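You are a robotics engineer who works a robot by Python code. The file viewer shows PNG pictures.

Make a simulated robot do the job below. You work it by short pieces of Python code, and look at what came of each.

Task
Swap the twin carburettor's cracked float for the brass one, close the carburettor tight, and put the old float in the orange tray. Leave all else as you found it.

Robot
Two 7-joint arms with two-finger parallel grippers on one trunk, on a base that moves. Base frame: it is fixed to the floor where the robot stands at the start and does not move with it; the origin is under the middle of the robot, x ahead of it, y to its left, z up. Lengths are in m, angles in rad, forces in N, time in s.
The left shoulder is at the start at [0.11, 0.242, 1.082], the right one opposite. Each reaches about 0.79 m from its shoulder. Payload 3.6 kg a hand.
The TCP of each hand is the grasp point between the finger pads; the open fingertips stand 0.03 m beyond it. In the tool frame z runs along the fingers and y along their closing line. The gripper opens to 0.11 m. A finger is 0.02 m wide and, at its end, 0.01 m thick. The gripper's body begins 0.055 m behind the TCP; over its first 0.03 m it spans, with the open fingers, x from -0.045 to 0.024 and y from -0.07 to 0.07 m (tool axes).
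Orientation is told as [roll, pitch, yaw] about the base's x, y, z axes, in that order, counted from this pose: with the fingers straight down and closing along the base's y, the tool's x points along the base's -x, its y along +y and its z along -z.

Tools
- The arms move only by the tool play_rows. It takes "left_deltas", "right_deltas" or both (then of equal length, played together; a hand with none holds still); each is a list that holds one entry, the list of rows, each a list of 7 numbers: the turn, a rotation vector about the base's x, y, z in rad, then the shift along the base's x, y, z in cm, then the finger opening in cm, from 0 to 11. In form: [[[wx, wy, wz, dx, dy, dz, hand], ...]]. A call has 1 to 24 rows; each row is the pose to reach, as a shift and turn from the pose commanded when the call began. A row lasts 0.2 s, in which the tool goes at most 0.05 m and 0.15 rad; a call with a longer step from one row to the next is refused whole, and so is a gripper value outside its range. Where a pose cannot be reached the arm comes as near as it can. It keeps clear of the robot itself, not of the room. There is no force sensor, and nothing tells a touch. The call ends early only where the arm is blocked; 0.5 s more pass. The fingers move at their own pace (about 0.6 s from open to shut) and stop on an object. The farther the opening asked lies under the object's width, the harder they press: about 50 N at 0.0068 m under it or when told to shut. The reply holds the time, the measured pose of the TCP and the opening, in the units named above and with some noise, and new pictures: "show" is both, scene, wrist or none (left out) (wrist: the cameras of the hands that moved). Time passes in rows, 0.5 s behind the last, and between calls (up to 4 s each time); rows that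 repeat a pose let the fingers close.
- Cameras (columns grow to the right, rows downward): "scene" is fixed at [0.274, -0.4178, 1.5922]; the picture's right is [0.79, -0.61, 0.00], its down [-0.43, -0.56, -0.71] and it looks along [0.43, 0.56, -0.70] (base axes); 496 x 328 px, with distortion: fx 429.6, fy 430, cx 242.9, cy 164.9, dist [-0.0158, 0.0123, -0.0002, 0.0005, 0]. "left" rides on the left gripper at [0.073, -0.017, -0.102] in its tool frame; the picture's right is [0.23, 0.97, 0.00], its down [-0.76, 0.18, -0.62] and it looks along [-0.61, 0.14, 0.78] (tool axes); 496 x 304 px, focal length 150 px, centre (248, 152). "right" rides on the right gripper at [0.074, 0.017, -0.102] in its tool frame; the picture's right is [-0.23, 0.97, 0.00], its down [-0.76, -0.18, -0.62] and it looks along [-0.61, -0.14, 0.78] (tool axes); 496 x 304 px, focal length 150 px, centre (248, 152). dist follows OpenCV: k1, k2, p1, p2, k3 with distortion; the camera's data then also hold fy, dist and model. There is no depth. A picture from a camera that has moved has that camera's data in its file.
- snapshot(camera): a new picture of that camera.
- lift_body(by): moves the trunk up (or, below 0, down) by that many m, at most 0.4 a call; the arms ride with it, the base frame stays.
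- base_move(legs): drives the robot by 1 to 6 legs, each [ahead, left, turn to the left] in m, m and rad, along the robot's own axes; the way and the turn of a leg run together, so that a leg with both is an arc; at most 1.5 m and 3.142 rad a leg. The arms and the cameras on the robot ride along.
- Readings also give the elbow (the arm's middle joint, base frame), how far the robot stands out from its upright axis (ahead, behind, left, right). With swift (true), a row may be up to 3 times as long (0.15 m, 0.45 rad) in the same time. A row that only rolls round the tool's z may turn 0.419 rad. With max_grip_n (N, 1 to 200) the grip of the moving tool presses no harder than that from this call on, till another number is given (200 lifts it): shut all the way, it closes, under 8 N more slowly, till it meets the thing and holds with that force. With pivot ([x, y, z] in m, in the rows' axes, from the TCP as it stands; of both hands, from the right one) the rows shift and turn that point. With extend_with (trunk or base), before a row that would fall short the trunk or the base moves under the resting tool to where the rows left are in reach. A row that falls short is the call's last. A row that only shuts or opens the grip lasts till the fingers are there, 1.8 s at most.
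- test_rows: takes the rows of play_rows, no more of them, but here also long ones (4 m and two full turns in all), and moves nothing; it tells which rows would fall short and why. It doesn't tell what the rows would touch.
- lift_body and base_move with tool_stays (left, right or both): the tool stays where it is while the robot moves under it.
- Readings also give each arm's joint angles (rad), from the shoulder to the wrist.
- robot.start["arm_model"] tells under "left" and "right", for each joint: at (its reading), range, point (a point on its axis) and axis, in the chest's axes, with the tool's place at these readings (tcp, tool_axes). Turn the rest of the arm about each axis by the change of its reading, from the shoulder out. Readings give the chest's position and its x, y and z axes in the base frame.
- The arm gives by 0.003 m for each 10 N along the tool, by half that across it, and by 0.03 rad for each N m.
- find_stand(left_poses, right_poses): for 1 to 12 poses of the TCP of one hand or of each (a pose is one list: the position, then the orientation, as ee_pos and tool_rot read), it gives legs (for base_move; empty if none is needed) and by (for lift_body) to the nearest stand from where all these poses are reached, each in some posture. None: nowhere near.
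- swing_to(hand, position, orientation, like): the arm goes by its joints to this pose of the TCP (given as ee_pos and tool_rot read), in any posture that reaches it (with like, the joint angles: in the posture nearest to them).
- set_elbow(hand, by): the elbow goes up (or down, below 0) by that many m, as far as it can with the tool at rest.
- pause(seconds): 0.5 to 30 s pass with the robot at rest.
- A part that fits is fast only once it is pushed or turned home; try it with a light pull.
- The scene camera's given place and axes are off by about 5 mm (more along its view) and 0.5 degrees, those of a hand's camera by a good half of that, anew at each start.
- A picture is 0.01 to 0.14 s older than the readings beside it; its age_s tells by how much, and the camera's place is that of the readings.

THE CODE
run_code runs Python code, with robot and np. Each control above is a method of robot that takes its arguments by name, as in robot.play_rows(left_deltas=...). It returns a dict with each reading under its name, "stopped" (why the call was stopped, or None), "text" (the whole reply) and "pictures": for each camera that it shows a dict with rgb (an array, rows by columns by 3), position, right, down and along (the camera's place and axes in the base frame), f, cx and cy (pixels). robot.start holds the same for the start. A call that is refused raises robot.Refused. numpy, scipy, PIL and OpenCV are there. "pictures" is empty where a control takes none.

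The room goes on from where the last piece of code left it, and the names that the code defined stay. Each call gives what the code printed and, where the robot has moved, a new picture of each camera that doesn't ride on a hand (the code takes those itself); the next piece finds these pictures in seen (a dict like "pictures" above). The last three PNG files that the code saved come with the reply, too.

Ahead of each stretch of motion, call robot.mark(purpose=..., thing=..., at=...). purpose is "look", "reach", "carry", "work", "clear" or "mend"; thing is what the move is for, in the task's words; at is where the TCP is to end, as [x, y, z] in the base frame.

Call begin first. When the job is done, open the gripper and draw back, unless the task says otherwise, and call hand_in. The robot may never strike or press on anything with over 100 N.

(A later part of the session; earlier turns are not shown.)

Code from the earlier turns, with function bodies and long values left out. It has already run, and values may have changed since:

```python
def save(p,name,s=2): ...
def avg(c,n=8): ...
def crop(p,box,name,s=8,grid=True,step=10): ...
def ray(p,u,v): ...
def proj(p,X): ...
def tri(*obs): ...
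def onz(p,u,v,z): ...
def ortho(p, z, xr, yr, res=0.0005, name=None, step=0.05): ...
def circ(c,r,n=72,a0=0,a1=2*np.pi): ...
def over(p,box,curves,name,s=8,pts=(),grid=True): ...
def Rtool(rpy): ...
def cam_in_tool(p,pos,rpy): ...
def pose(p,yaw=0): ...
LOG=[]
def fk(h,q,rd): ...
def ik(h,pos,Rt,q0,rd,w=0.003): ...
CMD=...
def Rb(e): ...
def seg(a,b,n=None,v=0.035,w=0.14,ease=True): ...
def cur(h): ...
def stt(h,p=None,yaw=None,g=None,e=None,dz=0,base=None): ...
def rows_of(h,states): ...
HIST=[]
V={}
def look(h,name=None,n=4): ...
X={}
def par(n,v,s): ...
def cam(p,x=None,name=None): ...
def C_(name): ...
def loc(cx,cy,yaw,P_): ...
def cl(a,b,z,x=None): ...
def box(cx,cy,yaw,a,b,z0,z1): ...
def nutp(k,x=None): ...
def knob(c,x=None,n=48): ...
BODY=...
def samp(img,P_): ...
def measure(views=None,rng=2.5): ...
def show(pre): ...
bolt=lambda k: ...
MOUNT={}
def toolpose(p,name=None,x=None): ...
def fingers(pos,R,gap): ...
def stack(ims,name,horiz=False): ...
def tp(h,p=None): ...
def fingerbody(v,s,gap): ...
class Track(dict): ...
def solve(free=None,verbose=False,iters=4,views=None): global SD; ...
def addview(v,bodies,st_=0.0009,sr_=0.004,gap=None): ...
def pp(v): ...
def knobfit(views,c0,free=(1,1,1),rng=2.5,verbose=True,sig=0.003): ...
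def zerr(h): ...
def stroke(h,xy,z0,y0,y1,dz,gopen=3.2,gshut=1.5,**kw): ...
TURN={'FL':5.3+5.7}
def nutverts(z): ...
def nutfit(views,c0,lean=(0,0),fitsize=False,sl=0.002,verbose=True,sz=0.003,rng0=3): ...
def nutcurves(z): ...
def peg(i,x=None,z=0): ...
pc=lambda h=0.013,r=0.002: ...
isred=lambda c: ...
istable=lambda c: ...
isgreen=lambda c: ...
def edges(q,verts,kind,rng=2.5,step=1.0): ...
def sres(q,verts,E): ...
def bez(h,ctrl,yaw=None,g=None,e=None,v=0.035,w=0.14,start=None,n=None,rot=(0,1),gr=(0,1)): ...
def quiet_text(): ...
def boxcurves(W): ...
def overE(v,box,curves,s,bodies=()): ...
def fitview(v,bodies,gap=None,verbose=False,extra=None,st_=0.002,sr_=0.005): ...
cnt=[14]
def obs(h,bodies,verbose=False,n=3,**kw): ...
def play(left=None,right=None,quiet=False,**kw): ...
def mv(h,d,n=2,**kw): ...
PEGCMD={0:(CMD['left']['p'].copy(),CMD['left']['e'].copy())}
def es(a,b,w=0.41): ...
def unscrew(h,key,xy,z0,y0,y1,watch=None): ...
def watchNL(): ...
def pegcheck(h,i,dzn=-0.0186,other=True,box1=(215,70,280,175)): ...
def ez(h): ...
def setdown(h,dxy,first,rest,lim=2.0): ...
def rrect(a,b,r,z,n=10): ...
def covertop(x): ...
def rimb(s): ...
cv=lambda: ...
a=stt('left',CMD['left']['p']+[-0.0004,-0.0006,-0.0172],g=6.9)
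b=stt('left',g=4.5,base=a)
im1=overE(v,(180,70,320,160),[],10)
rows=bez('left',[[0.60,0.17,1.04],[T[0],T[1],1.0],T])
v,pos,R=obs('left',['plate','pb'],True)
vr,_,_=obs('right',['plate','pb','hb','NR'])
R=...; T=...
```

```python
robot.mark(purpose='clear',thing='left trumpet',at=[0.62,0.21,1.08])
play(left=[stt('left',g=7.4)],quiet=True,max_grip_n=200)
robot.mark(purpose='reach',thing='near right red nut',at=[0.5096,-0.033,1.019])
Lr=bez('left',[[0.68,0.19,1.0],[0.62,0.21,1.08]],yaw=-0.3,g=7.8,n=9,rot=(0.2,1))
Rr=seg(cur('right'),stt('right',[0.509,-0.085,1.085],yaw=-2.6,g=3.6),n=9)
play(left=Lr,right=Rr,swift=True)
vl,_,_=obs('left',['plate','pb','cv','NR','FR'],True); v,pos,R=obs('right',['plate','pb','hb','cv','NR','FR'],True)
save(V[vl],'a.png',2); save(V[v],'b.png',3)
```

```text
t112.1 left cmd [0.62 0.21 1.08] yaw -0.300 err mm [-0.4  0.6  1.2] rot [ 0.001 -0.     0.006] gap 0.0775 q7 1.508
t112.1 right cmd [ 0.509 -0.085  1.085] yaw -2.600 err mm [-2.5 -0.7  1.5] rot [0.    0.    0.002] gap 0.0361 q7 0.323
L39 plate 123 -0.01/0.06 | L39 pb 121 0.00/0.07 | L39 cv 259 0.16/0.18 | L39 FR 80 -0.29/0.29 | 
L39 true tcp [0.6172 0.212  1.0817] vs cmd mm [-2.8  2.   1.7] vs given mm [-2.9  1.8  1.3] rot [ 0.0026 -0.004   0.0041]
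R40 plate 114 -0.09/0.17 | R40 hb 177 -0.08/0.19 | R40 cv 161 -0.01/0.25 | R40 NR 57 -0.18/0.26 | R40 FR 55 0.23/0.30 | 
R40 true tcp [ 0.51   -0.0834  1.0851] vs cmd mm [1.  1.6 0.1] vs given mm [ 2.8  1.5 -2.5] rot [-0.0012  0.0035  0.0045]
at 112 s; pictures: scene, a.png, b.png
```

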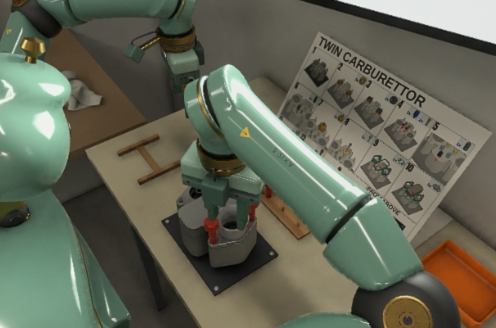

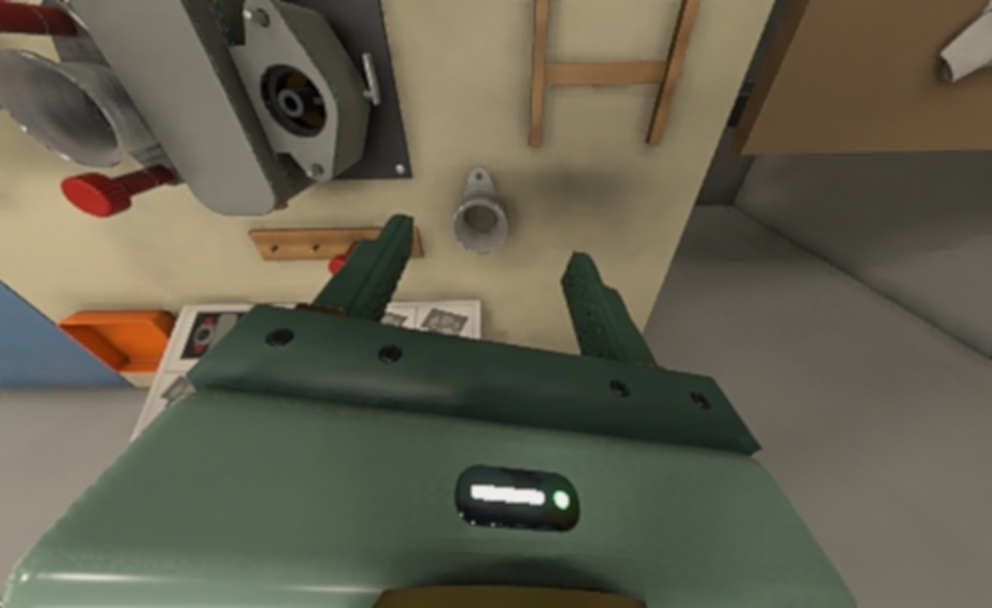

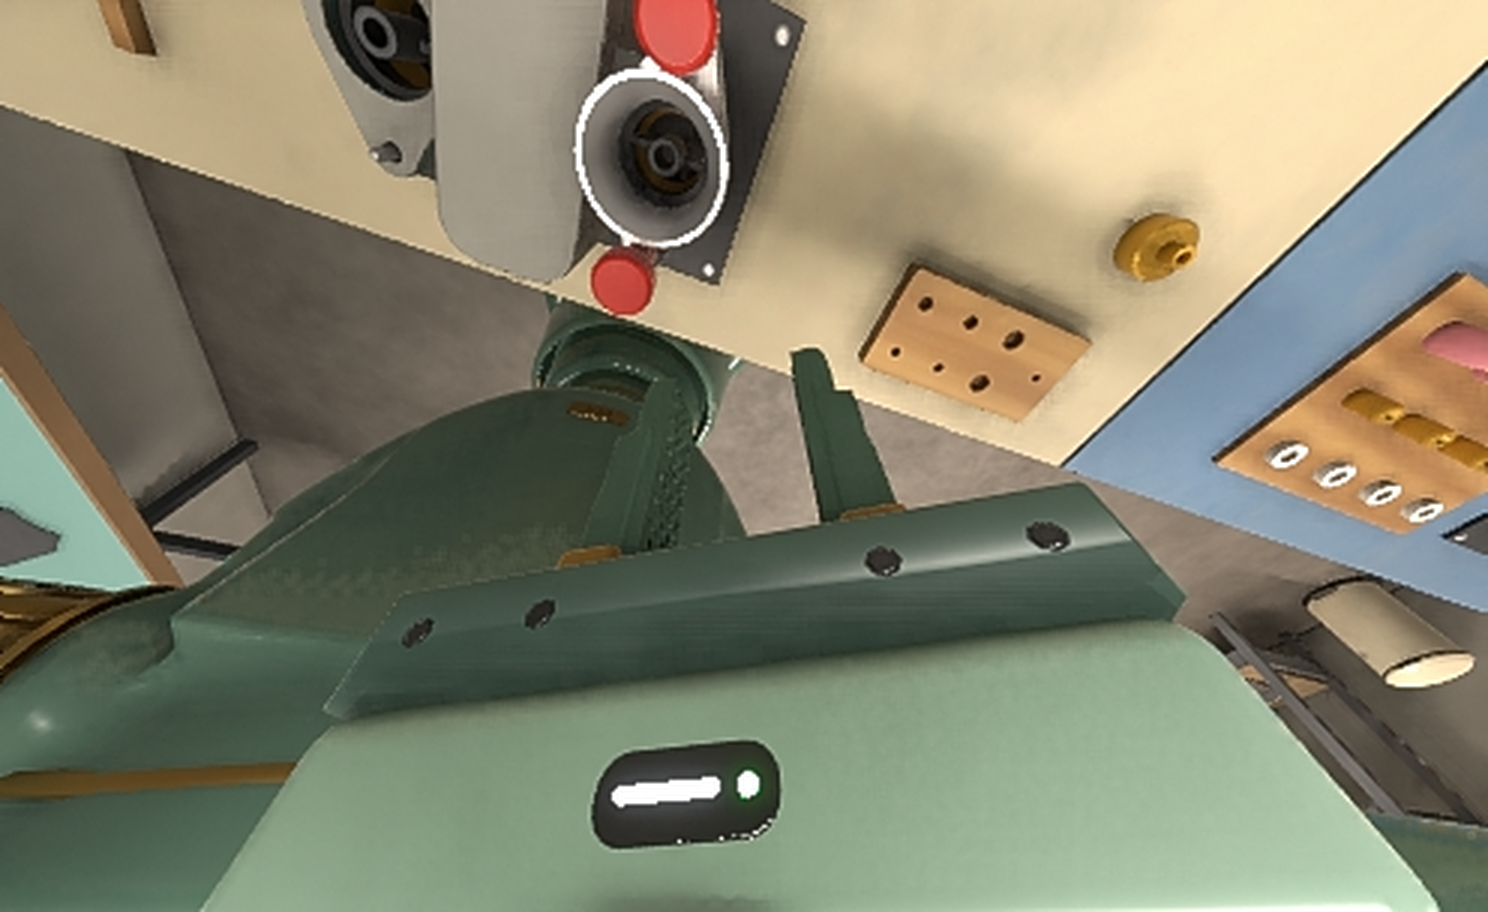

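```python
T=nutp('NR')+[0,-0.0005,0.036]
play(right=bez('right',[[T[0],T[1],1.075],T],yaw=-4.9,w=0.38),swift=True); print([l for l in LOG[-1]['text'].split('\n') if 'allow' in l],LOG[-1]['right_joint angles'])
v,pos,R=obs('right',['plate','pb','hb','cv','NR','FR'],True,gap=0.036)
print('nut - tcp',((nutp('NR')-pos)*1000).round(1))
K=[circ(nutp('NR'),.012),circ(nutp('NR')-[0,0,.0143],.012)]
overE(v,(180,70,320,170),K+fingers(pos,R,0.036),10).save('a.png'); save(V[v],'b.png',3)
```

```text
t114.1 right cmd [ 0.5096 -0.0335  1.0377] yaw -4.900 err mm [-2.8 -0.2  0.2] rot [-0.001  0.002 -0.003] gap 0.0361 q7 2.667
["right joints allow a turn about the tool's z of: [0.524, -5.76]"] [1.96, 0.293, -1.204, 2.025, -2.157, 2.384, 2.667]
R41 plate 173 0.00/0.08 | R41 pb 108 -0.09/0.10 | R41 cv 95 -0.05/0.27 | R41 NR 71 0.14/0.21 | R41 FR 59 -0.03/0.07 | R41 fgR41-1 16 0.04/0.15 | R41 fgR411 27 0.60/0.60 | 
R41 true tcp [ 0.509  -0.0344  1.0378] vs cmd mm [-0.6 -0.9  0.2] vs given mm [ 3.  -0.7 -0.3] rot [-0.0001  0.007  -0.0045]
nut - tcp [  0.6   1.4 -36.2]
at 114 s; pictures: scene, a.png, b.png
```

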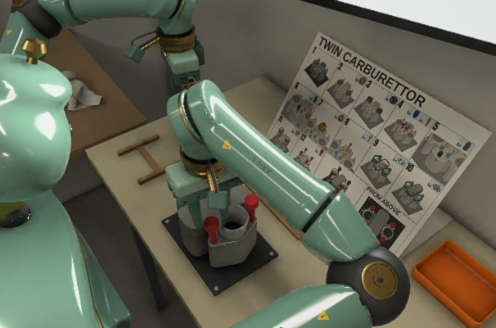

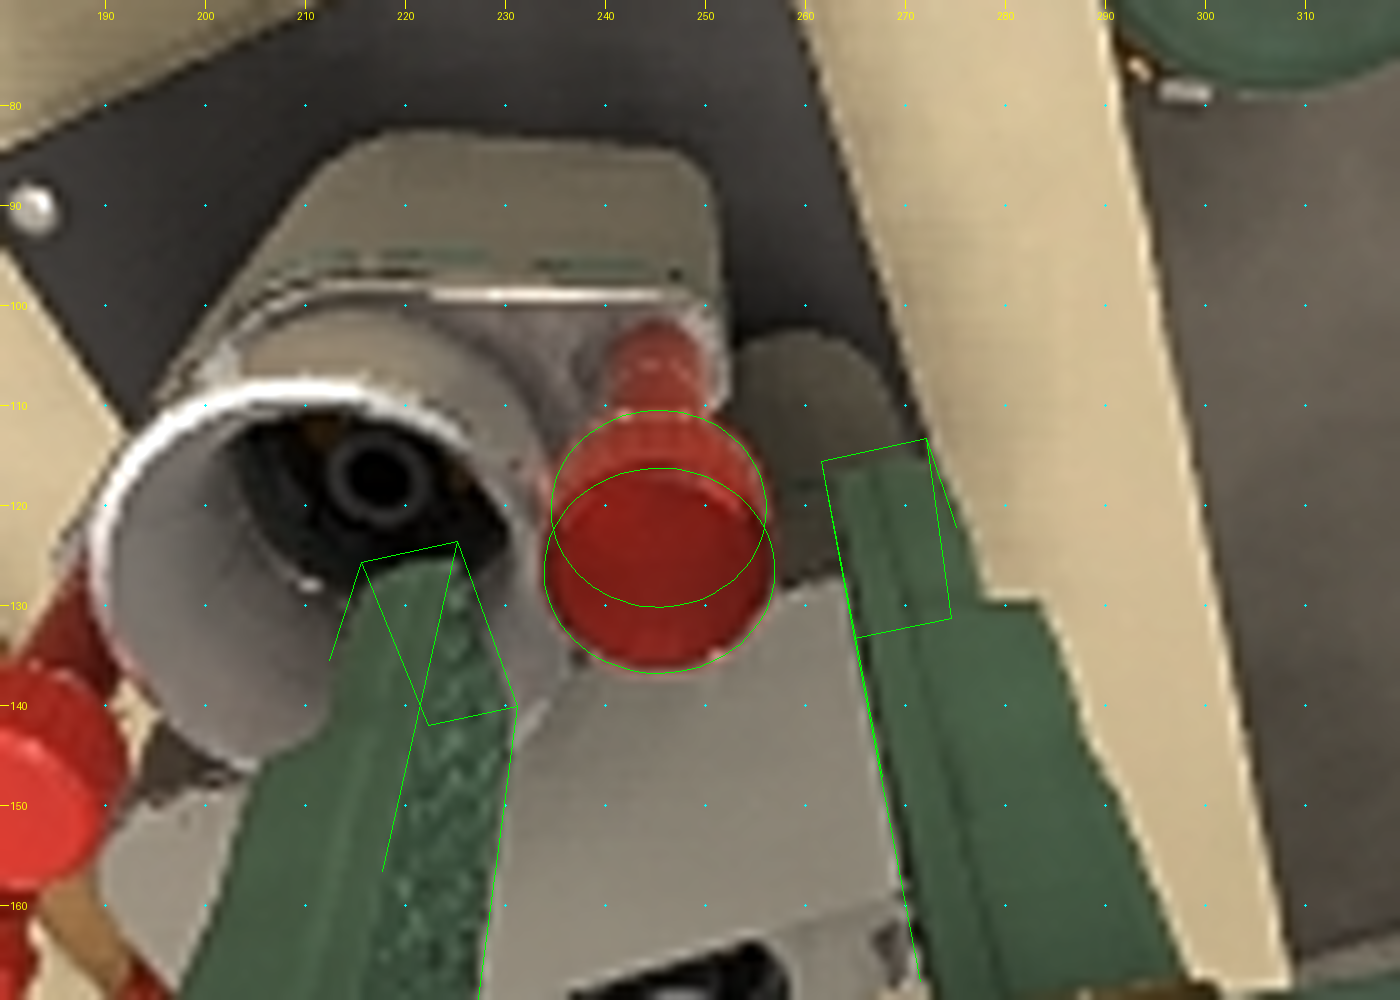

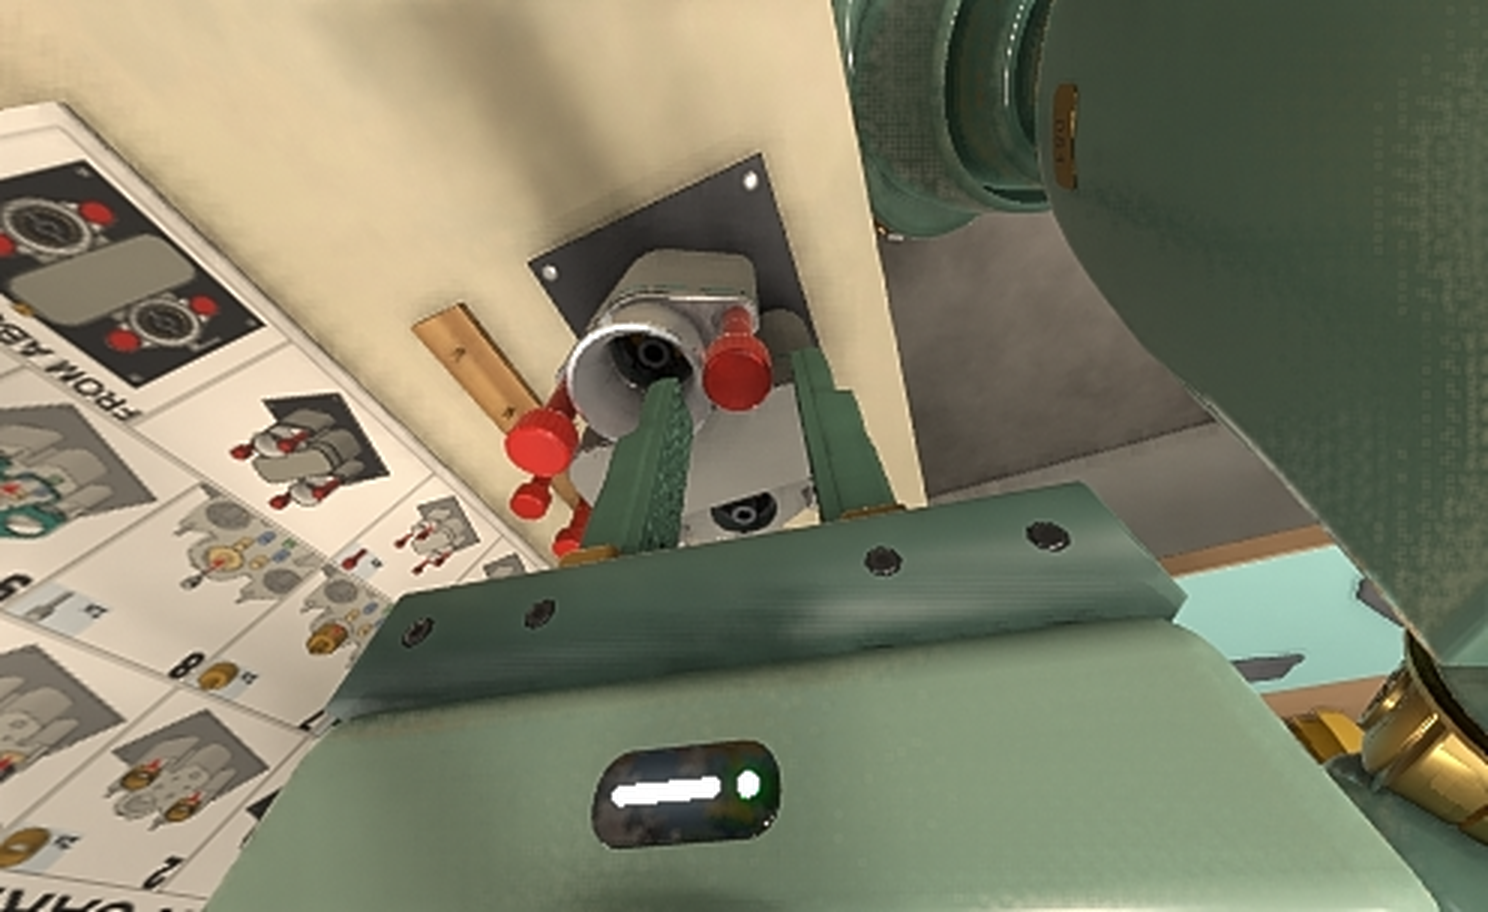

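```python
xy=CMD['right']['p'][:2]+[0.0005,0.001]
TURN['NR']=unscrew('right','near right',xy,1.0185,-4.95,0.65); print(LOG[-1]['right_joint angles'])
v,pos,R=obs('right',['plate','pb','hb','cv','FR'],True)
z,bot=nutfit([v],pos+[0,0,-0.018],sz=0.002); print(nutp('NR'),pos)
overE(v,(180,60,320,170),nutcurves(z)+fingers(pos,R,0.0233),10).save('a.png')
```

```text
t118.2 right cmd [ 0.5101 -0.0325  1.0194] yaw 0.650 err mm [-1.7 -0.5  5.3] rot [-0.002 -0.005 -0.005] gap 0.0234 q7 -2.69
cam err [-1.6  0.2  6.3]
t125.8 right cmd [ 0.5101 -0.0325  1.0203] yaw 0.650 err mm [0.2 0.3 1.3] rot [-0.001 -0.001 -0.001] gap 0.0234 q7 -2.688
cam err [-1.4 -0.2  1.1]
t133.6 right cmd [ 0.5101 -0.0325  1.0212] yaw 0.650 err mm [-1.2  0.1  0.9] rot [-0.002 -0.     0.001] gap 0.023 q7 -2.691
cam err [-2.  -1.2  1.1]
t141.5 right cmd [ 0.5101 -0.0325  1.0266] yaw 0.650 err mm [-1.  -0.3 -3.9] rot [-0.002  0.005  0.001] gap 0.0234 q7 -2.698
cam err [-1.8 -0.2 -2.7]
t149.2 right cmd [ 0.5101 -0.0325  1.0275] yaw 0.650 err mm [-1.4  0.2 -0.6] rot [-0.003 -0.002  0.003] gap 0.0232 q7 -2.704
cam err [-2.2 -1.1  0.7]
turned 28.000000000000004
[2.316, 0.353, -1.578, 2.037, -1.665, 1.833, -2.704]
R42 plate 210 -0.09/0.11 | R42 pb 31 -0.11/0.15 | R42 hb 166 -0.14/0.27 | R42 cv 121 -0.01/0.31 | 
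R42 true tcp [ 0.5082 -0.0328  1.0267] vs cmd mm [-1.9 -0.3 -0.8] vs given mm [ 0.3  0.8 -1.5] rot [ 0.001  -0.0048  0.0033]
nut ['R42'] top [ 0.5072 -0.0334  1.011 ] bottom [ 0.5077 -0.0333  0.955 ] lean mm [0.5 0. ] rs,L [0.0061 0.056 ] [66, 39]
[ 0.50960643 -0.0330119   1.00168119] [ 0.50821739 -0.0328124   1.02670374]
at 149 s; pictures: scene, a.png
```

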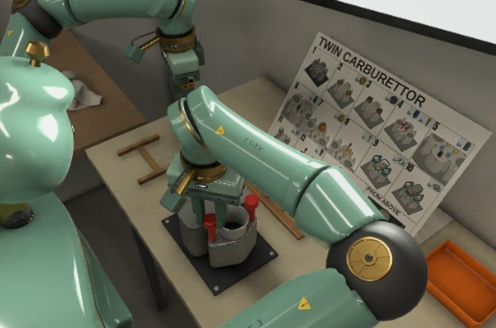

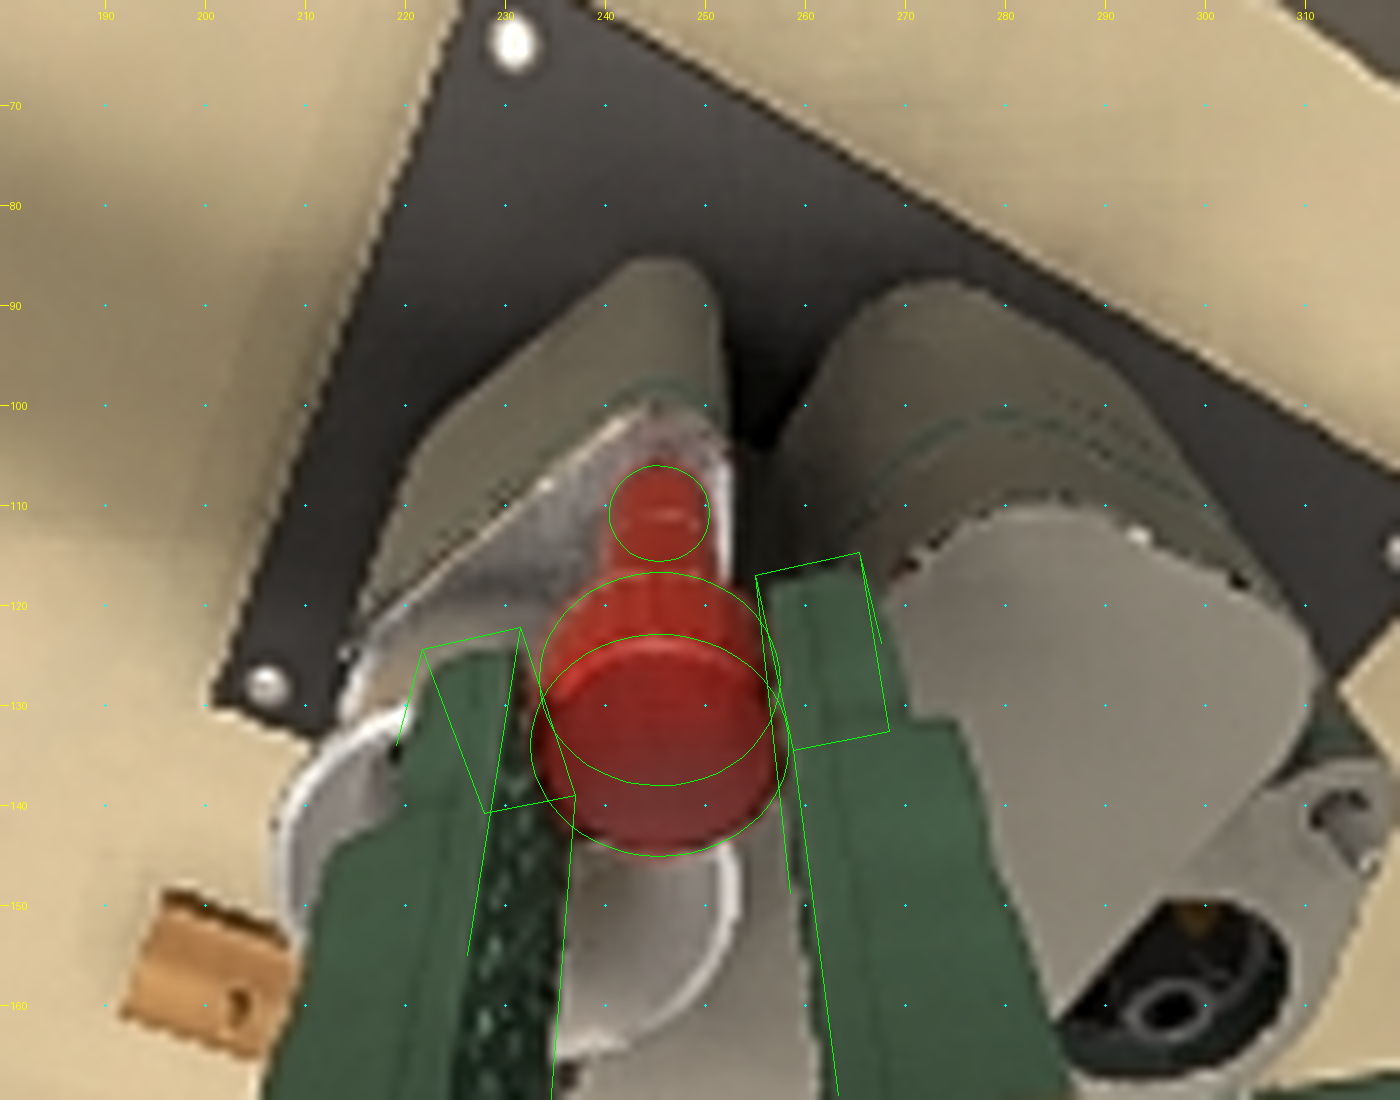

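```python
robot.mark(purpose='carry',thing='near right red nut to its peg',at=[0.7032,-0.0095,0.93])
c0=CMD['right']['p'].copy()
up=seg(cur('right'),stt('right',dz=0.02),n=2,ease=False)
tgt=peg(2)+[0.0003,0,0.011+0.005+0.0725]
rows=up+bez('right',[[c0[0],c0[1],1.125],[0.58,-0.02,1.115],[tgt[0]+0.01,tgt[1],1.14],[tgt[0],tgt[1],1.02],tgt],yaw=-4.7,w=0.42,start=up[-1],v=0.04)
print(np.array([r[0] for r in rows]).round(3)[:9])
play(right=rows,swift=True)
d,v,z=pegcheck('right',2,dzn=-0.0165,other='left'); save(V[v],'b.png',3)
```

```text
[[ 0.51  -0.033  1.038]
 [ 0.51  -0.033  1.048]
 [ 0.511 -0.032  1.062]
 [ 0.516 -0.032  1.076]
 [ 0.526 -0.03   1.09 ]
 [ 0.541 -0.028  1.1  ]
 [ 0.561 -0.025  1.107]
 [ 0.584 -0.023  1.109]
 [ 0.608 -0.02   1.108]]
t153.6 right cmd [ 0.7035 -0.0095  0.9433] yaw -4.700 err mm [-1.9 -0.3  0.4] rot [-0.003 -0.003  0.004] gap 0.0232 q7 2.04
R43 plate 197 0.04/0.10 | R43 pb 162 0.33/0.58 | 
R43 true tcp [ 0.7027 -0.0097  0.9434] vs cmd mm [-0.7 -0.3  0.1] vs given mm [ 0.6 -1.   0.2] rot [ 0.0016 -0.0006  0.0047]
nut ['R43'] top [ 0.7025 -0.0106  0.9267] bottom [ 0.7021 -0.0102  0.8707] lean mm [-0.4  0.3] rs,L [0.0061 0.056 ] [50, 40]
peg-bot [  1.    0.8 -15.9]
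L44 true tcp [0.618  0.2111 1.0798] vs cmd mm [-2.   1.1 -0.2] vs given mm [-1.7  1.2 -0.6] rot [ 0.0025 -0.0018  0.0037]
at 154 s; pictures: scene, a.png, b.png
```

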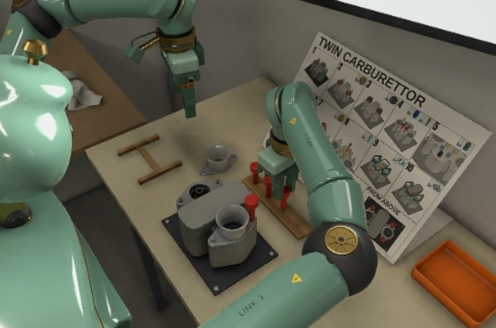

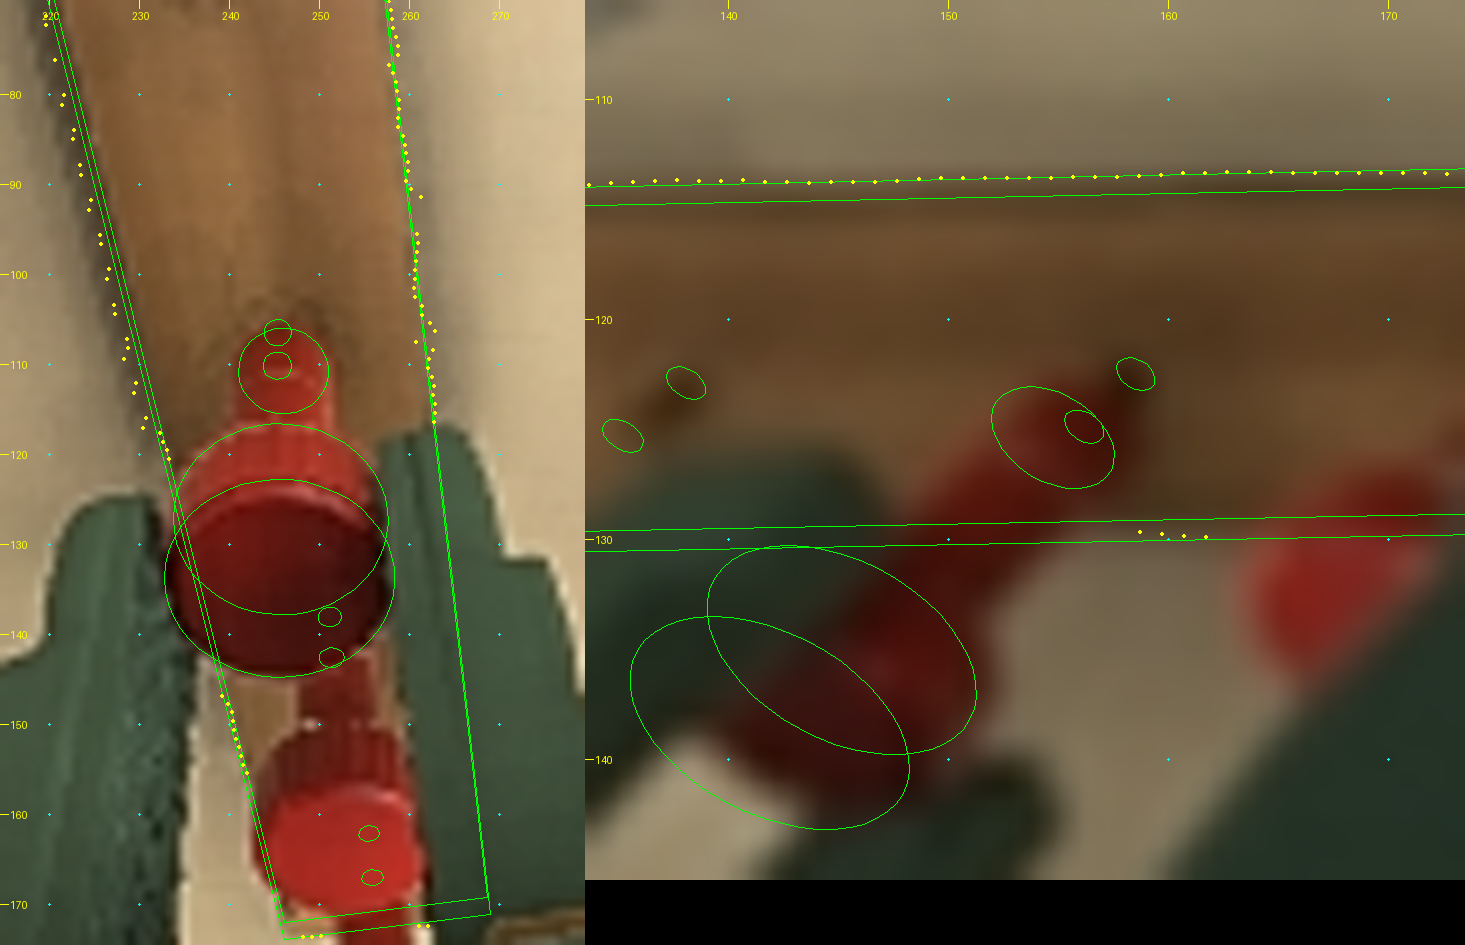

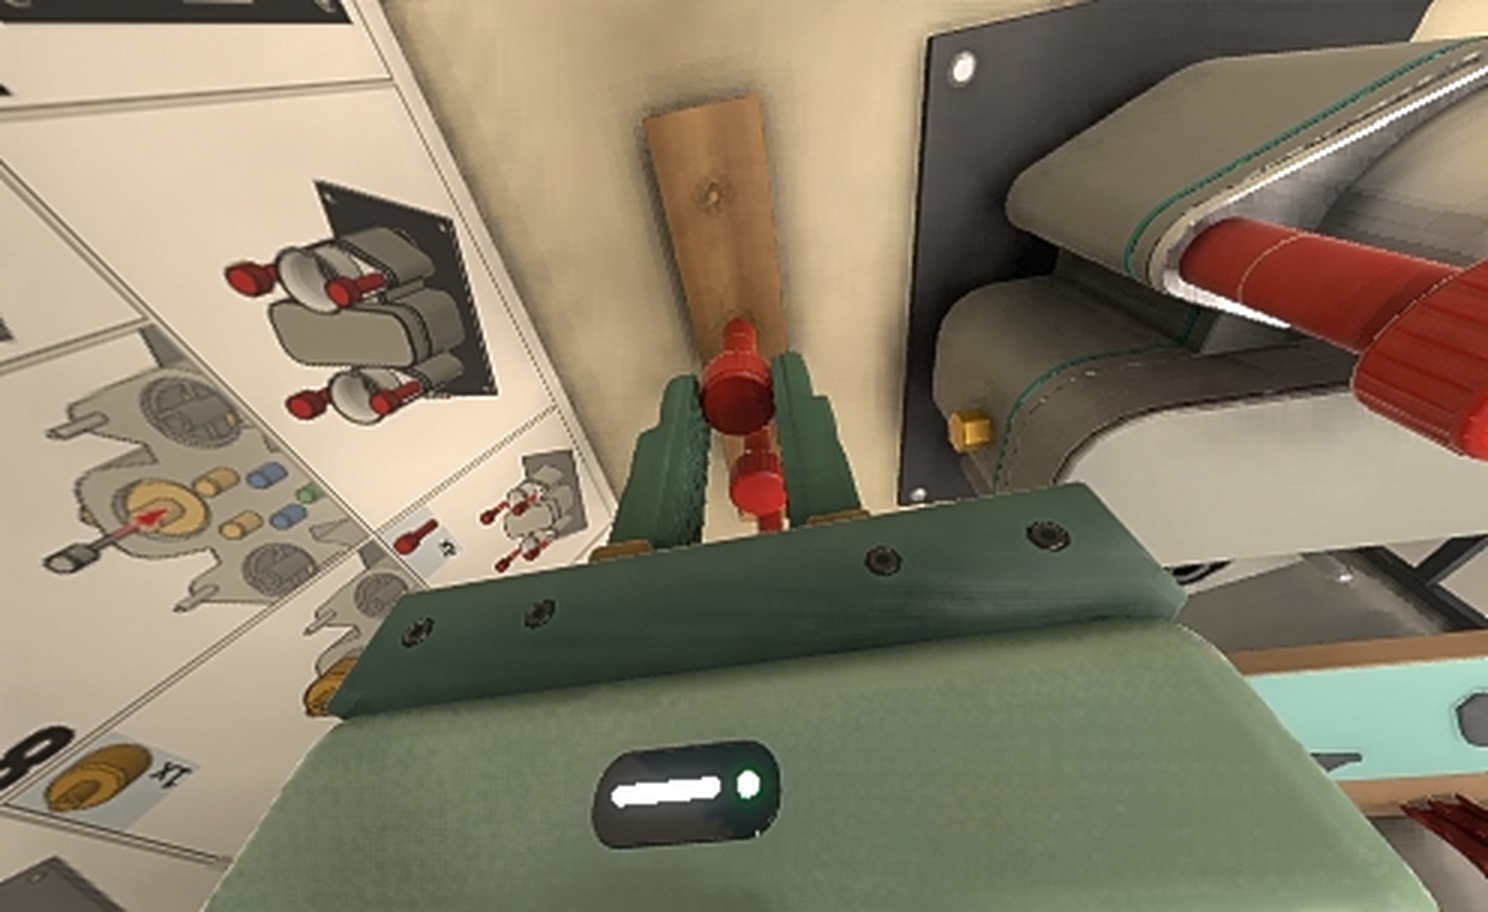

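```python
vl='L44'; look('scene','S44',8); V['S44']['cam']='scene'
pos,R=toolpose(V[v],v)
for vs in ([v],[v,vl],[v,'S44'],[v,vl,'S44']):
    z,bot=nutfit(vs,pos+[0,0,-0.0165],sz=0.0015); print('   peg-bot',((peg(2)-bot)*1000).round(1))
W=BODY['pb'][0](X)
stack([overE(v,(205,25,275,125),boxcurves(W)+pc(0.011)+nutcurves(z),10,['pb']),over(C_('S44'),(245,160,315,240),boxcurves(W)+pc(0.011)+nutcurves(z),None,12)],'a.png',True);
```

```text
nut ['R43'] top [ 0.7026 -0.0105  0.9265] bottom [ 0.7021 -0.0102  0.8705] lean mm [-0.5  0.3] rs,L [0.0061 0.056 ] [49, 40]
   peg-bot [  1.    0.7 -15.7]
nut ['R43', 'L44'] top [ 0.7029 -0.0094  0.9246] bottom [ 0.7023 -0.0095  0.8686] lean mm [-0.6 -0.1] rs,L [0.0061 0.056 ] [48, 40, 19, 36]
   peg-bot [  0.9   0.  -13.8]
nut ['R43', 'S44'] top [ 0.7027 -0.0099  0.9257] bottom [ 0.7023 -0.0097  0.8697] lean mm [-0.4  0.2] rs,L [0.0061 0.056 ] [45, 40, 16, 35]
   peg-bot [  0.9   0.3 -14.8]
nut ['R43', 'L44', 'S44'] top [ 0.7028 -0.0095  0.9249] bottom [ 0.7024 -0.0095  0.8689] lean mm [-0.4 -0. ] rs,L [0.0061 0.056 ] [47, 40, 19, 36, 15, 35]
   peg-bot [  0.8   0.1 -14.1]
at 154 s; pictures: a.png
```

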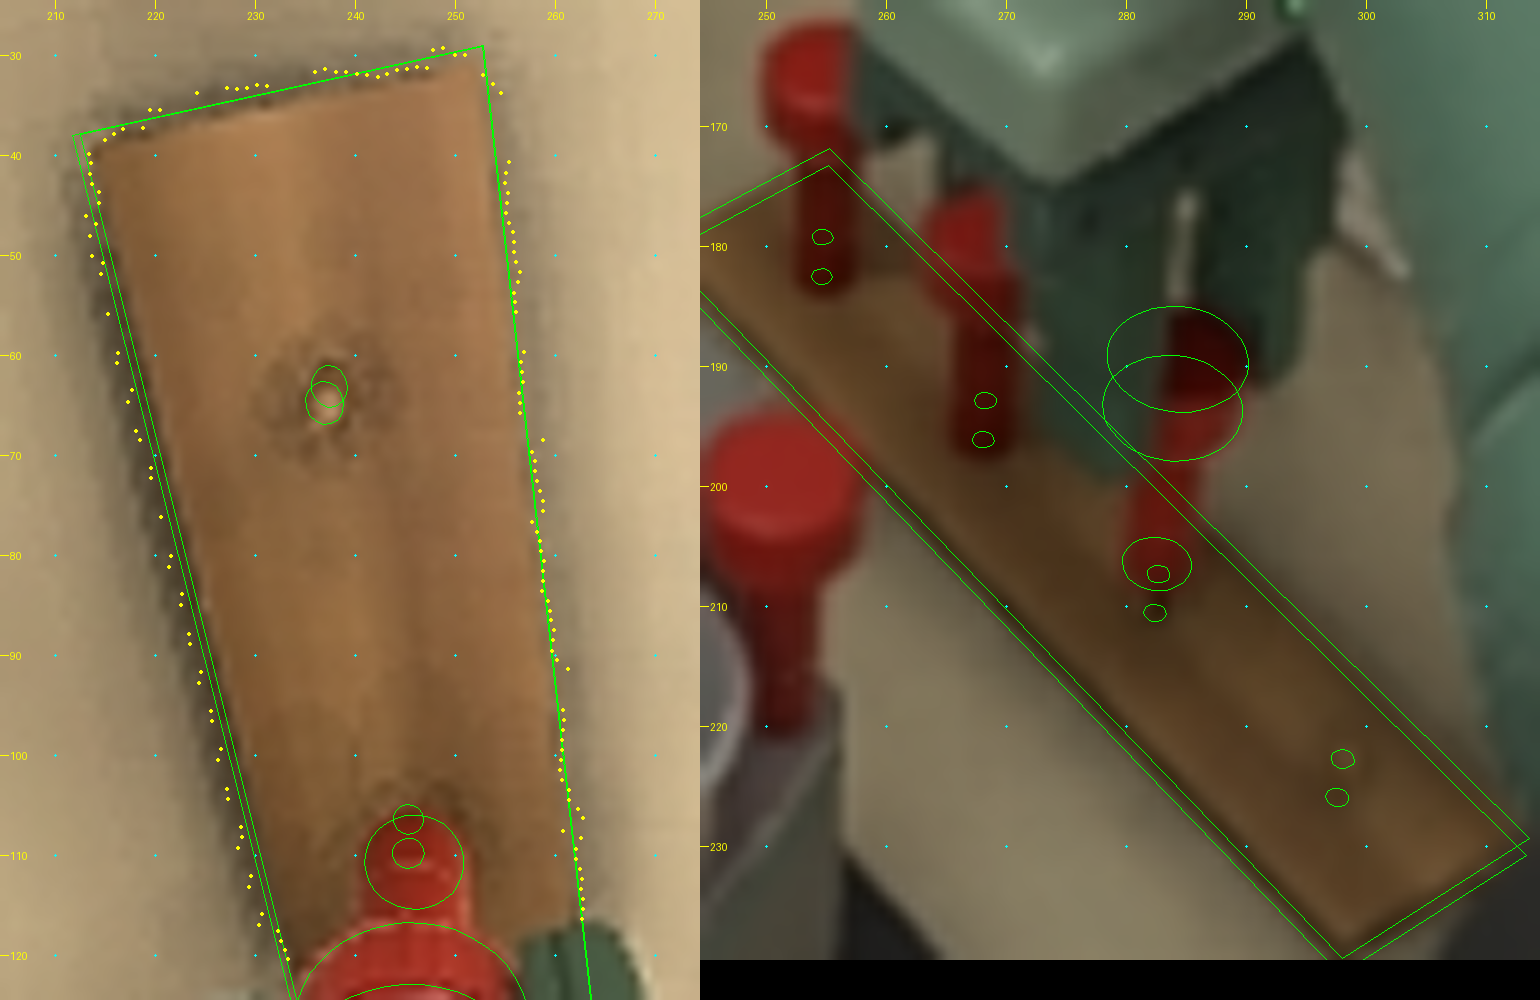

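```python
ok=setdown('right',(0.0003,0.0002),0.0075,0.0066,lim=2.4)
d,v,z=pegcheck('right',2,dzn=-0.018,other='left')
```

```text
t154.5 right cmd [ 0.7038 -0.0093  0.9358] yaw -4.700 err mm [-3.  -1.3  0.6] rot [-0.003 -0.001  0.004] gap 0.0232 q7 2.051
ez 0.1 0.7
t155.2 right cmd [ 0.7038 -0.0093  0.9292] yaw -4.700 err mm [-1.9 -1.   1.9] rot [-0.001 -0.003  0.004] gap 0.0232 q7 2.054
ez 3.0
R45 plate 194 -0.01/0.10 | R45 pb 164 0.33/0.61 | 
R45 true tcp [ 0.703  -0.01    0.9311] vs cmd mm [-0.8 -0.8  1.8] vs given mm [ 0.1  0.4 -2.2] rot [ 0.0025 -0.0013  0.0054]
nut ['R45'] top [ 0.703  -0.0101  0.9131] bottom [ 0.7025 -0.0098  0.8571] lean mm [-0.5  0.4] rs,L [0.0061 0.056 ] [56, 39]
peg-bot [ 0.6  0.3 -2.3]
L46 true tcp [0.6174 0.2113 1.0802] vs cmd mm [-2.6  1.3  0.2] vs given mm [-0.3  0.6 -0.7] rot [ 0.0025 -0.0024  0.0038]
at 155 s; pictures: scene, a.png
```

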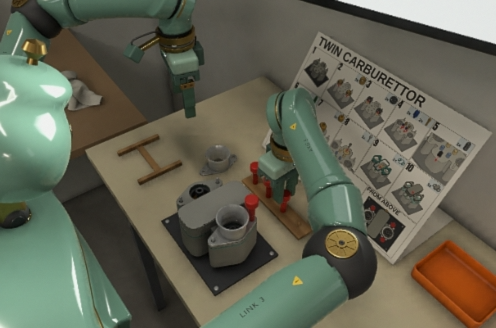

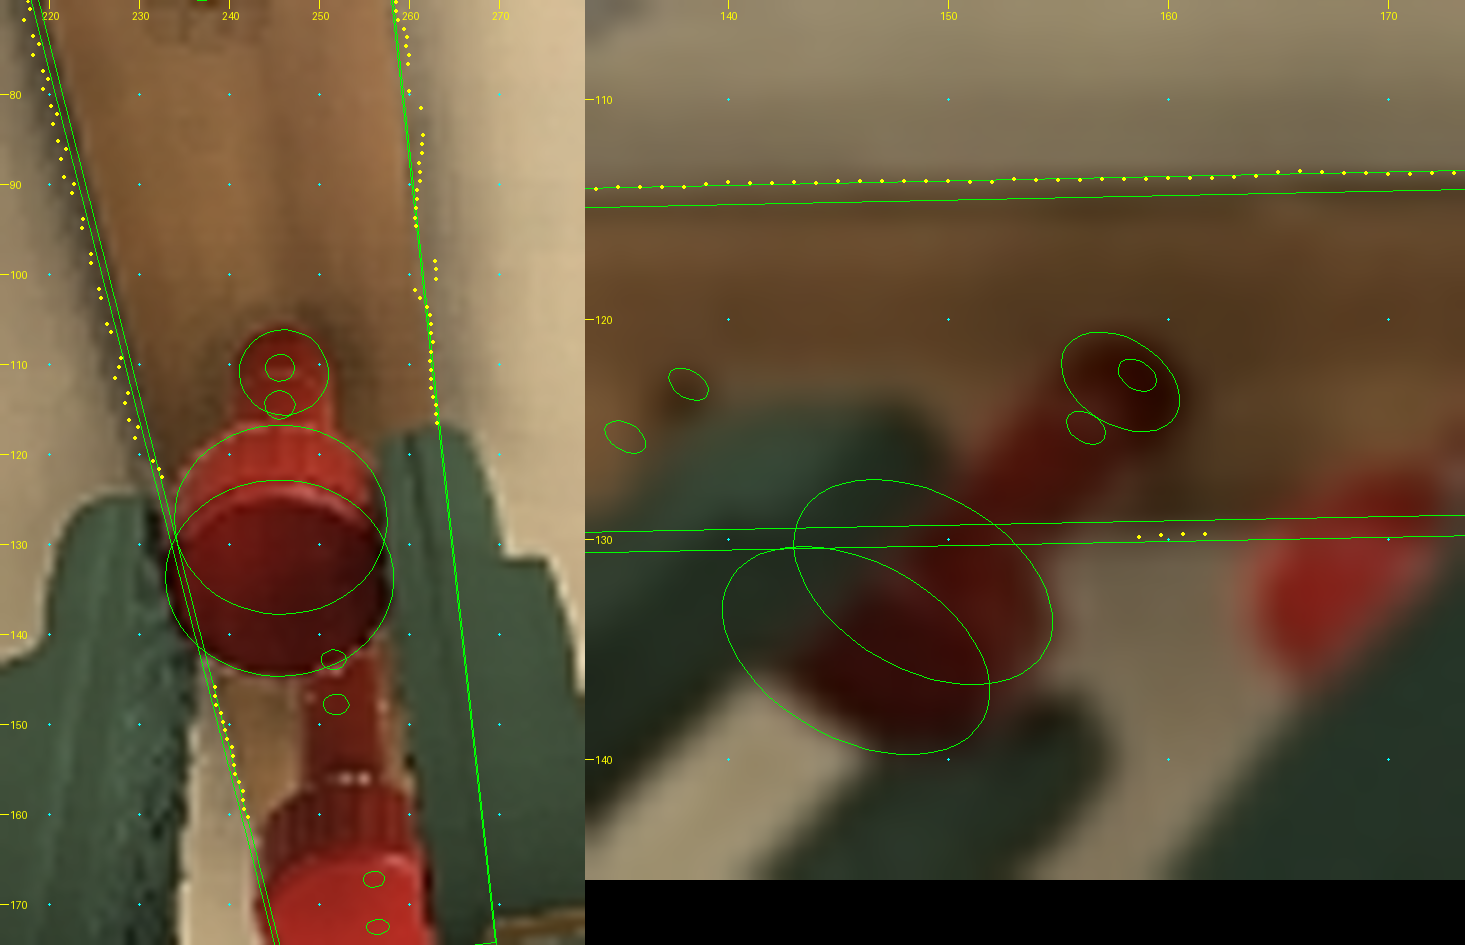

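```python
PEGCMD[2]=(CMD['right']['p']+[0,0,0.0015],CMD['right']['e'].copy())
robot.mark(purpose='clear',thing='near right red nut',at=[0.704,-0.009,0.96])
play(right=[stt('right',g=3.6)],quiet=True)
robot.mark(purpose='reach',thing='far right red nut',at=[0.5932,-0.0371,1.019])
c0=CMD['right']['p']; T=nutp('FR')+[0.0006,0.0005,0.036]
rows=bez('right',[[c0[0],c0[1],1.03],[c0[0]-0.01,c0[1],1.075],[T[0],T[1],1.075],T],yaw=-5.1,rot=(0.1,1))
print(np.array([r[0] for r in rows]).round(3))
play(right=rows); print([l for l in LOG[-1]['text'].split('\n') if 'allow' in l],LOG[-1]['right_joint angles'])
v,pos,R=obs('right',['plate','pb','hb','cv','FR'],True)
print('nut - tcp',((nutp('FR')-pos)*1000).round(1)); save(V[v],'a.png',2)
```

```text
[[ 0.704 -0.009  0.947]
 [ 0.703 -0.009  0.968]
 [ 0.7   -0.01   0.994]
 [ 0.691 -0.012  1.023]
 [ 0.672 -0.016  1.048]
 [ 0.646 -0.023  1.06 ]
 [ 0.621 -0.029  1.061]
 [ 0.602 -0.034  1.053]
 [ 0.594 -0.037  1.038]]
t158.1 right cmd [ 0.5938 -0.0366  1.0377] yaw -5.100 err mm [-0.7 -2.8  1.1] rot [ 0.003 -0.    -0.001] gap 0.0362 q7 2.639
["right joints allow a turn about the tool's z of: [0.698, -5.76]"] [2.073, 0.326, -1.389, 1.745, -2.082, 2.222, 2.639]
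R47 plate 190 0.05/0.10 | R47 pb 131 -0.06/0.09 | R47 cv 204 0.06/0.28 | R47 FR 73 0.18/0.22 | 
R47 true tcp [ 0.5938 -0.038   1.0381] vs cmd mm [-0.  -1.4  0.4] vs given mm [ 2.2 -0.4 -0.4] rot [ 0.0051 -0.002   0.0001]
nut - tcp [ -0.6   0.9 -36.4]
at 158 s; pictures: scene, a.png
```

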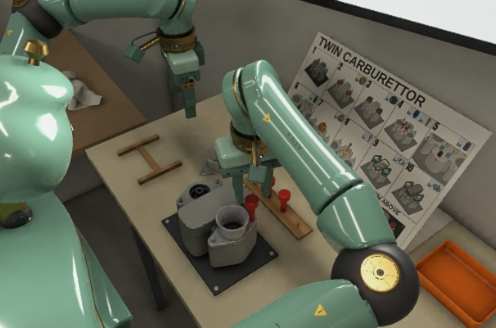

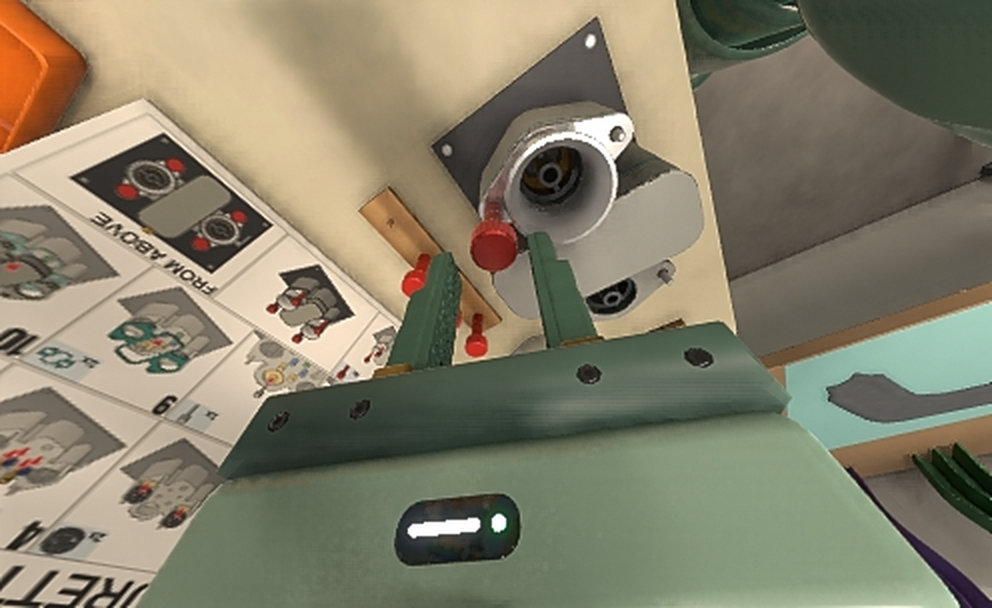

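```python
def unscrew(h,key,xy,z0,y0,y1,watch=None):
    robot.mark(purpose='work',thing=key+' red nut: unscrew',at=[xy[0],xy[1],z0+0.008])
    tot=0
    for i in range(7):
        pull=i>=4; dz=0.0009+(0.0045 if pull else 0)
        if i==0:
            b=stt(h,[xy[0],xy[1],z0],yaw=y0,g=3.2); c=stt(h,g=1.5,base=b); d=stt(h,yaw=y1,dz=dz,base=c)
            play(**{h:seg(cur(h),b,n=3)},quiet=True); play(**{h:[c]+es(c,d)}); e=zerr(h); print('cam err',e.round(1))
        else: e=stroke(h,xy,z0+0.0009*i,y0,y1,dz)
        tot+=y1-y0
        if watch: watch()
        ezz=(e[2]+HIST[-1][4][2])/2
        if pull and ezz>-1.5: break
    print('turned',tot); return tot
def watchFR():
    vr,_,_=obs('left',['plate','pb','cv']); knobfit([vr],nutp('FR')+[0,0,.003],(0,0,1),rng=4)
xy=CMD['right']['p'][:2]+[-0.0002,0.0005]
TURN['FR']=unscrew('right','far right',xy,1.0185,-5.1,0.5,watchFR); print(LOG[-1]['right_joint angles'])
v,pos,R=obs('right',['plate','pb','hb','cv'],True); vl,_,_=obs('left',['plate','pb','cv'])
z,bot=nutfit([v,vl],pos+[0,0,-0.018],sz=0.002); print(nutp('FR'),pos)
```

```text
t163.5 right cmd [ 0.5936 -0.0361  1.0194] yaw 0.500 err mm [ 0.1 -1.4  0.1] rot [-0.001 -0.003  0.005] gap 0.0234 q7 -2.82
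cam err [-0.4 -1.8  0.4]
L48 true tcp [0.6174 0.2115 1.0809] vs cmd mm [-2.6  1.5  0.9] vs given mm [-2.3  0.4  2.2] rot [ 0.0032 -0.0046  0.0053]
knob ['L48'] [ 0.5932 -0.0371  1.0029] d mm [ 0.    0.   -1.78] [21]
t171.1 right cmd [ 0.5936 -0.0361  1.0203] yaw 0.500 err mm [-0.7 -1.   0. ] rot [ 0.001 -0.004  0.008] gap 0.0233 q7 -2.824
cam err [-1.  -2.1 -0. ]
L49 true tcp [0.6172 0.2116 1.0809] vs cmd mm [-2.8  1.6  0.9] vs given mm [-2.3  0.3  2.1] rot [ 0.0029 -0.0043  0.0054]
knob ['L49'] [ 0.5932 -0.0371  1.0039] d mm [ 0.    0.   -0.78] [23]
t178.9 right cmd [ 0.5936 -0.0361  1.0212] yaw 0.500 err mm [-0.2 -2.1  0.8] rot [-0.001 -0.004  0.004] gap 0.0234 q7 -2.827
cam err [-1.  -1.4  1.9]
L50 true tcp [0.617  0.2112 1.0812] vs cmd mm [-3.   1.2  1.2] vs given mm [-2.3  0.3  2.2] rot [ 0.0033 -0.0045  0.0054]
knob ['L50'] [ 0.5932 -0.0371  1.0049] d mm [0.   0.   0.22] [24]
t186.6 right cmd [ 0.5936 -0.0361  1.0221] yaw 0.500 err mm [-0.9 -0.4  0.2] rot [-0.003 -0.001  0.002] gap 0.0235 q7 -2.82
cam err [-1.3 -0.6  1. ]
L51 true tcp [0.6174 0.2114 1.0809] vs cmd mm [-2.6  1.4  0.9] vs given mm [-2.4  0.4  2.2] rot [ 0.0031 -0.0046  0.0054]
knob ['L51'] [ 0.5932 -0.0371  1.0057] d mm [0.   0.   0.99] [24]
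t194.3 right cmd [ 0.5936 -0.0361  1.0275] yaw 0.500 err mm [-1.3 -1.2 -0.2] rot [-0.004 -0.001  0.004] gap 0.0234 q7 -2.833
cam err [-2.8 -0.5  1.1]
L52 true tcp [0.6166 0.2113 1.0813] vs cmd mm [-3.4  1.3  1.3] vs given mm [-2.6  0.  -0.3] rot [ 0.0034 -0.0052  0.0054]
knob ['L52'] [ 0.5932 -0.0371  1.0105] d mm [0.   0.   5.83] [28]
turned 28.0
[2.337, 0.325, -1.744, 1.761, -1.656, 1.798, -2.833]
R53 plate 138 -0.02/0.26 | R53 pb 48 -0.19/0.38 | R53 hb 11 -0.90/0.90 | R53 cv 309 -0.02/0.27 | 
R53 true tcp [ 0.5922 -0.036   1.027 ] vs cmd mm [-1.5  0.1 -0.5] vs given mm [ 1.3  0.5 -1.6] rot [-0.0023 -0.0012  0.0126]
L54 true tcp [0.6166 0.2113 1.0813] vs cmd mm [-3.4  1.3  1.3] vs given mm [-2.6  0.  -0.3] rot [ 0.0035 -0.0053  0.0054]
nut ['R53', 'L54'] top [ 0.5916 -0.0365  1.0101] bottom [ 0.5926 -0.0359  0.9541] lean mm [1.  0.6] rs,L [0.0061 0.056 ] [70, 15, 37, 68]
[ 0.59324385 -0.0370753   1.00168119] [ 0.59217158 -0.03599954  1.02700823]
at 194 s; pictures: scene
```

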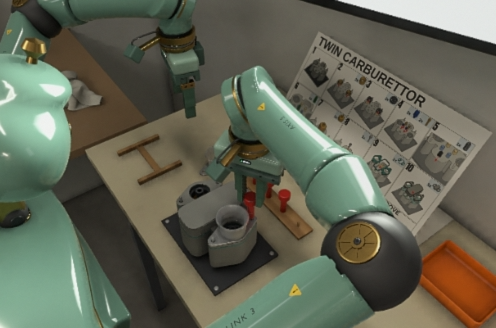

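```python
robot.mark(purpose='carry',thing='far right red nut to its peg',at=[0.7005,-0.0594,0.93])
c0=CMD['right']['p'].copy()
up=seg(cur('right'),stt('right',dz=0.016),n=2,ease=False)
tgt=peg(3)+[0.0008,0.0005,0.011+0.0045+0.0735]
rows=up+bez('right',[[c0[0]+0.01,c0[1],1.06],[tgt[0],tgt[1],1.07],[tgt[0],tgt[1],1.0],tgt],yaw=-4.7,w=0.42,start=up[-1],v=0.04)
print(np.array([r[0] for r in rows]).round(3)[:11])
play(right=rows,swift=True)
d,v,z=pegcheck('right',3,dzn=-0.0175,other='left'); vl='L%d'%cnt[0]; look('scene','S55',6)
pos,R=toolpose(V[v],v); z,bot=nutfit([v,vl,'S55'],pos+[0,0,-0.0175],sz=0.0015); print('   peg-bot',((peg(3)-bot)*1000).round(1))
overE(v,(200,60,290,175),boxcurves(W)+pc(0.011)+nutcurves(z),9,['pb']).save('b.png')
```

```text
[[ 0.594 -0.036  1.036]
 [ 0.594 -0.036  1.044]
 [ 0.6   -0.037  1.048]
 [ 0.607 -0.038  1.051]
 [ 0.616 -0.04   1.053]
 [ 0.626 -0.042  1.054]
 [ 0.637 -0.044  1.053]
 [ 0.649 -0.047  1.051]
 [ 0.662 -0.05   1.046]
 [ 0.674 -0.052  1.038]
 [ 0.683 -0.055  1.028]]
t198.4 right cmd [ 0.7017 -0.0589  0.9438] yaw -4.700 err mm [-1.9 -1.6 -1. ] rot [-0.006 -0.001 -0.001] gap 0.0234 q7 2.046
R55 plate 291 0.03/0.14 | R55 pb 91 -0.07/0.25 | 
R55 true tcp [ 0.6999 -0.0614  0.9431] vs cmd mm [-1.8 -2.4 -0.8] vs given mm [ 1.9 -1.6 -0.2] rot [-0.0025 -0.002  -0.0036]
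nut ['R55'] top [ 0.6998 -0.0624  0.9263] bottom [ 0.6993 -0.0615  0.8703] lean mm [-0.5  1. ] rs,L [0.0061 0.056 ] [42, 38]
peg-bot [  1.5   2.  -15.4]
L56 true tcp [0.6177 0.2115 1.0805] vs cmd mm [-2.3  1.5  0.5] vs given mm [-1.6  0.2 -1.1] rot [ 0.0019 -0.0015  0.0045]
nut ['R55', 'L56', 'S55'] top [ 0.7004 -0.061   0.9239] bottom [ 0.6998 -0.0603  0.8679] lean mm [-0.6  0.7] rs,L [0.0061 0.056 ] [43, 40, 21, 42, 14, 33]
   peg-bot [  1.    0.9 -13.1]
at 198 s; pictures: scene, a.png, b.png
```

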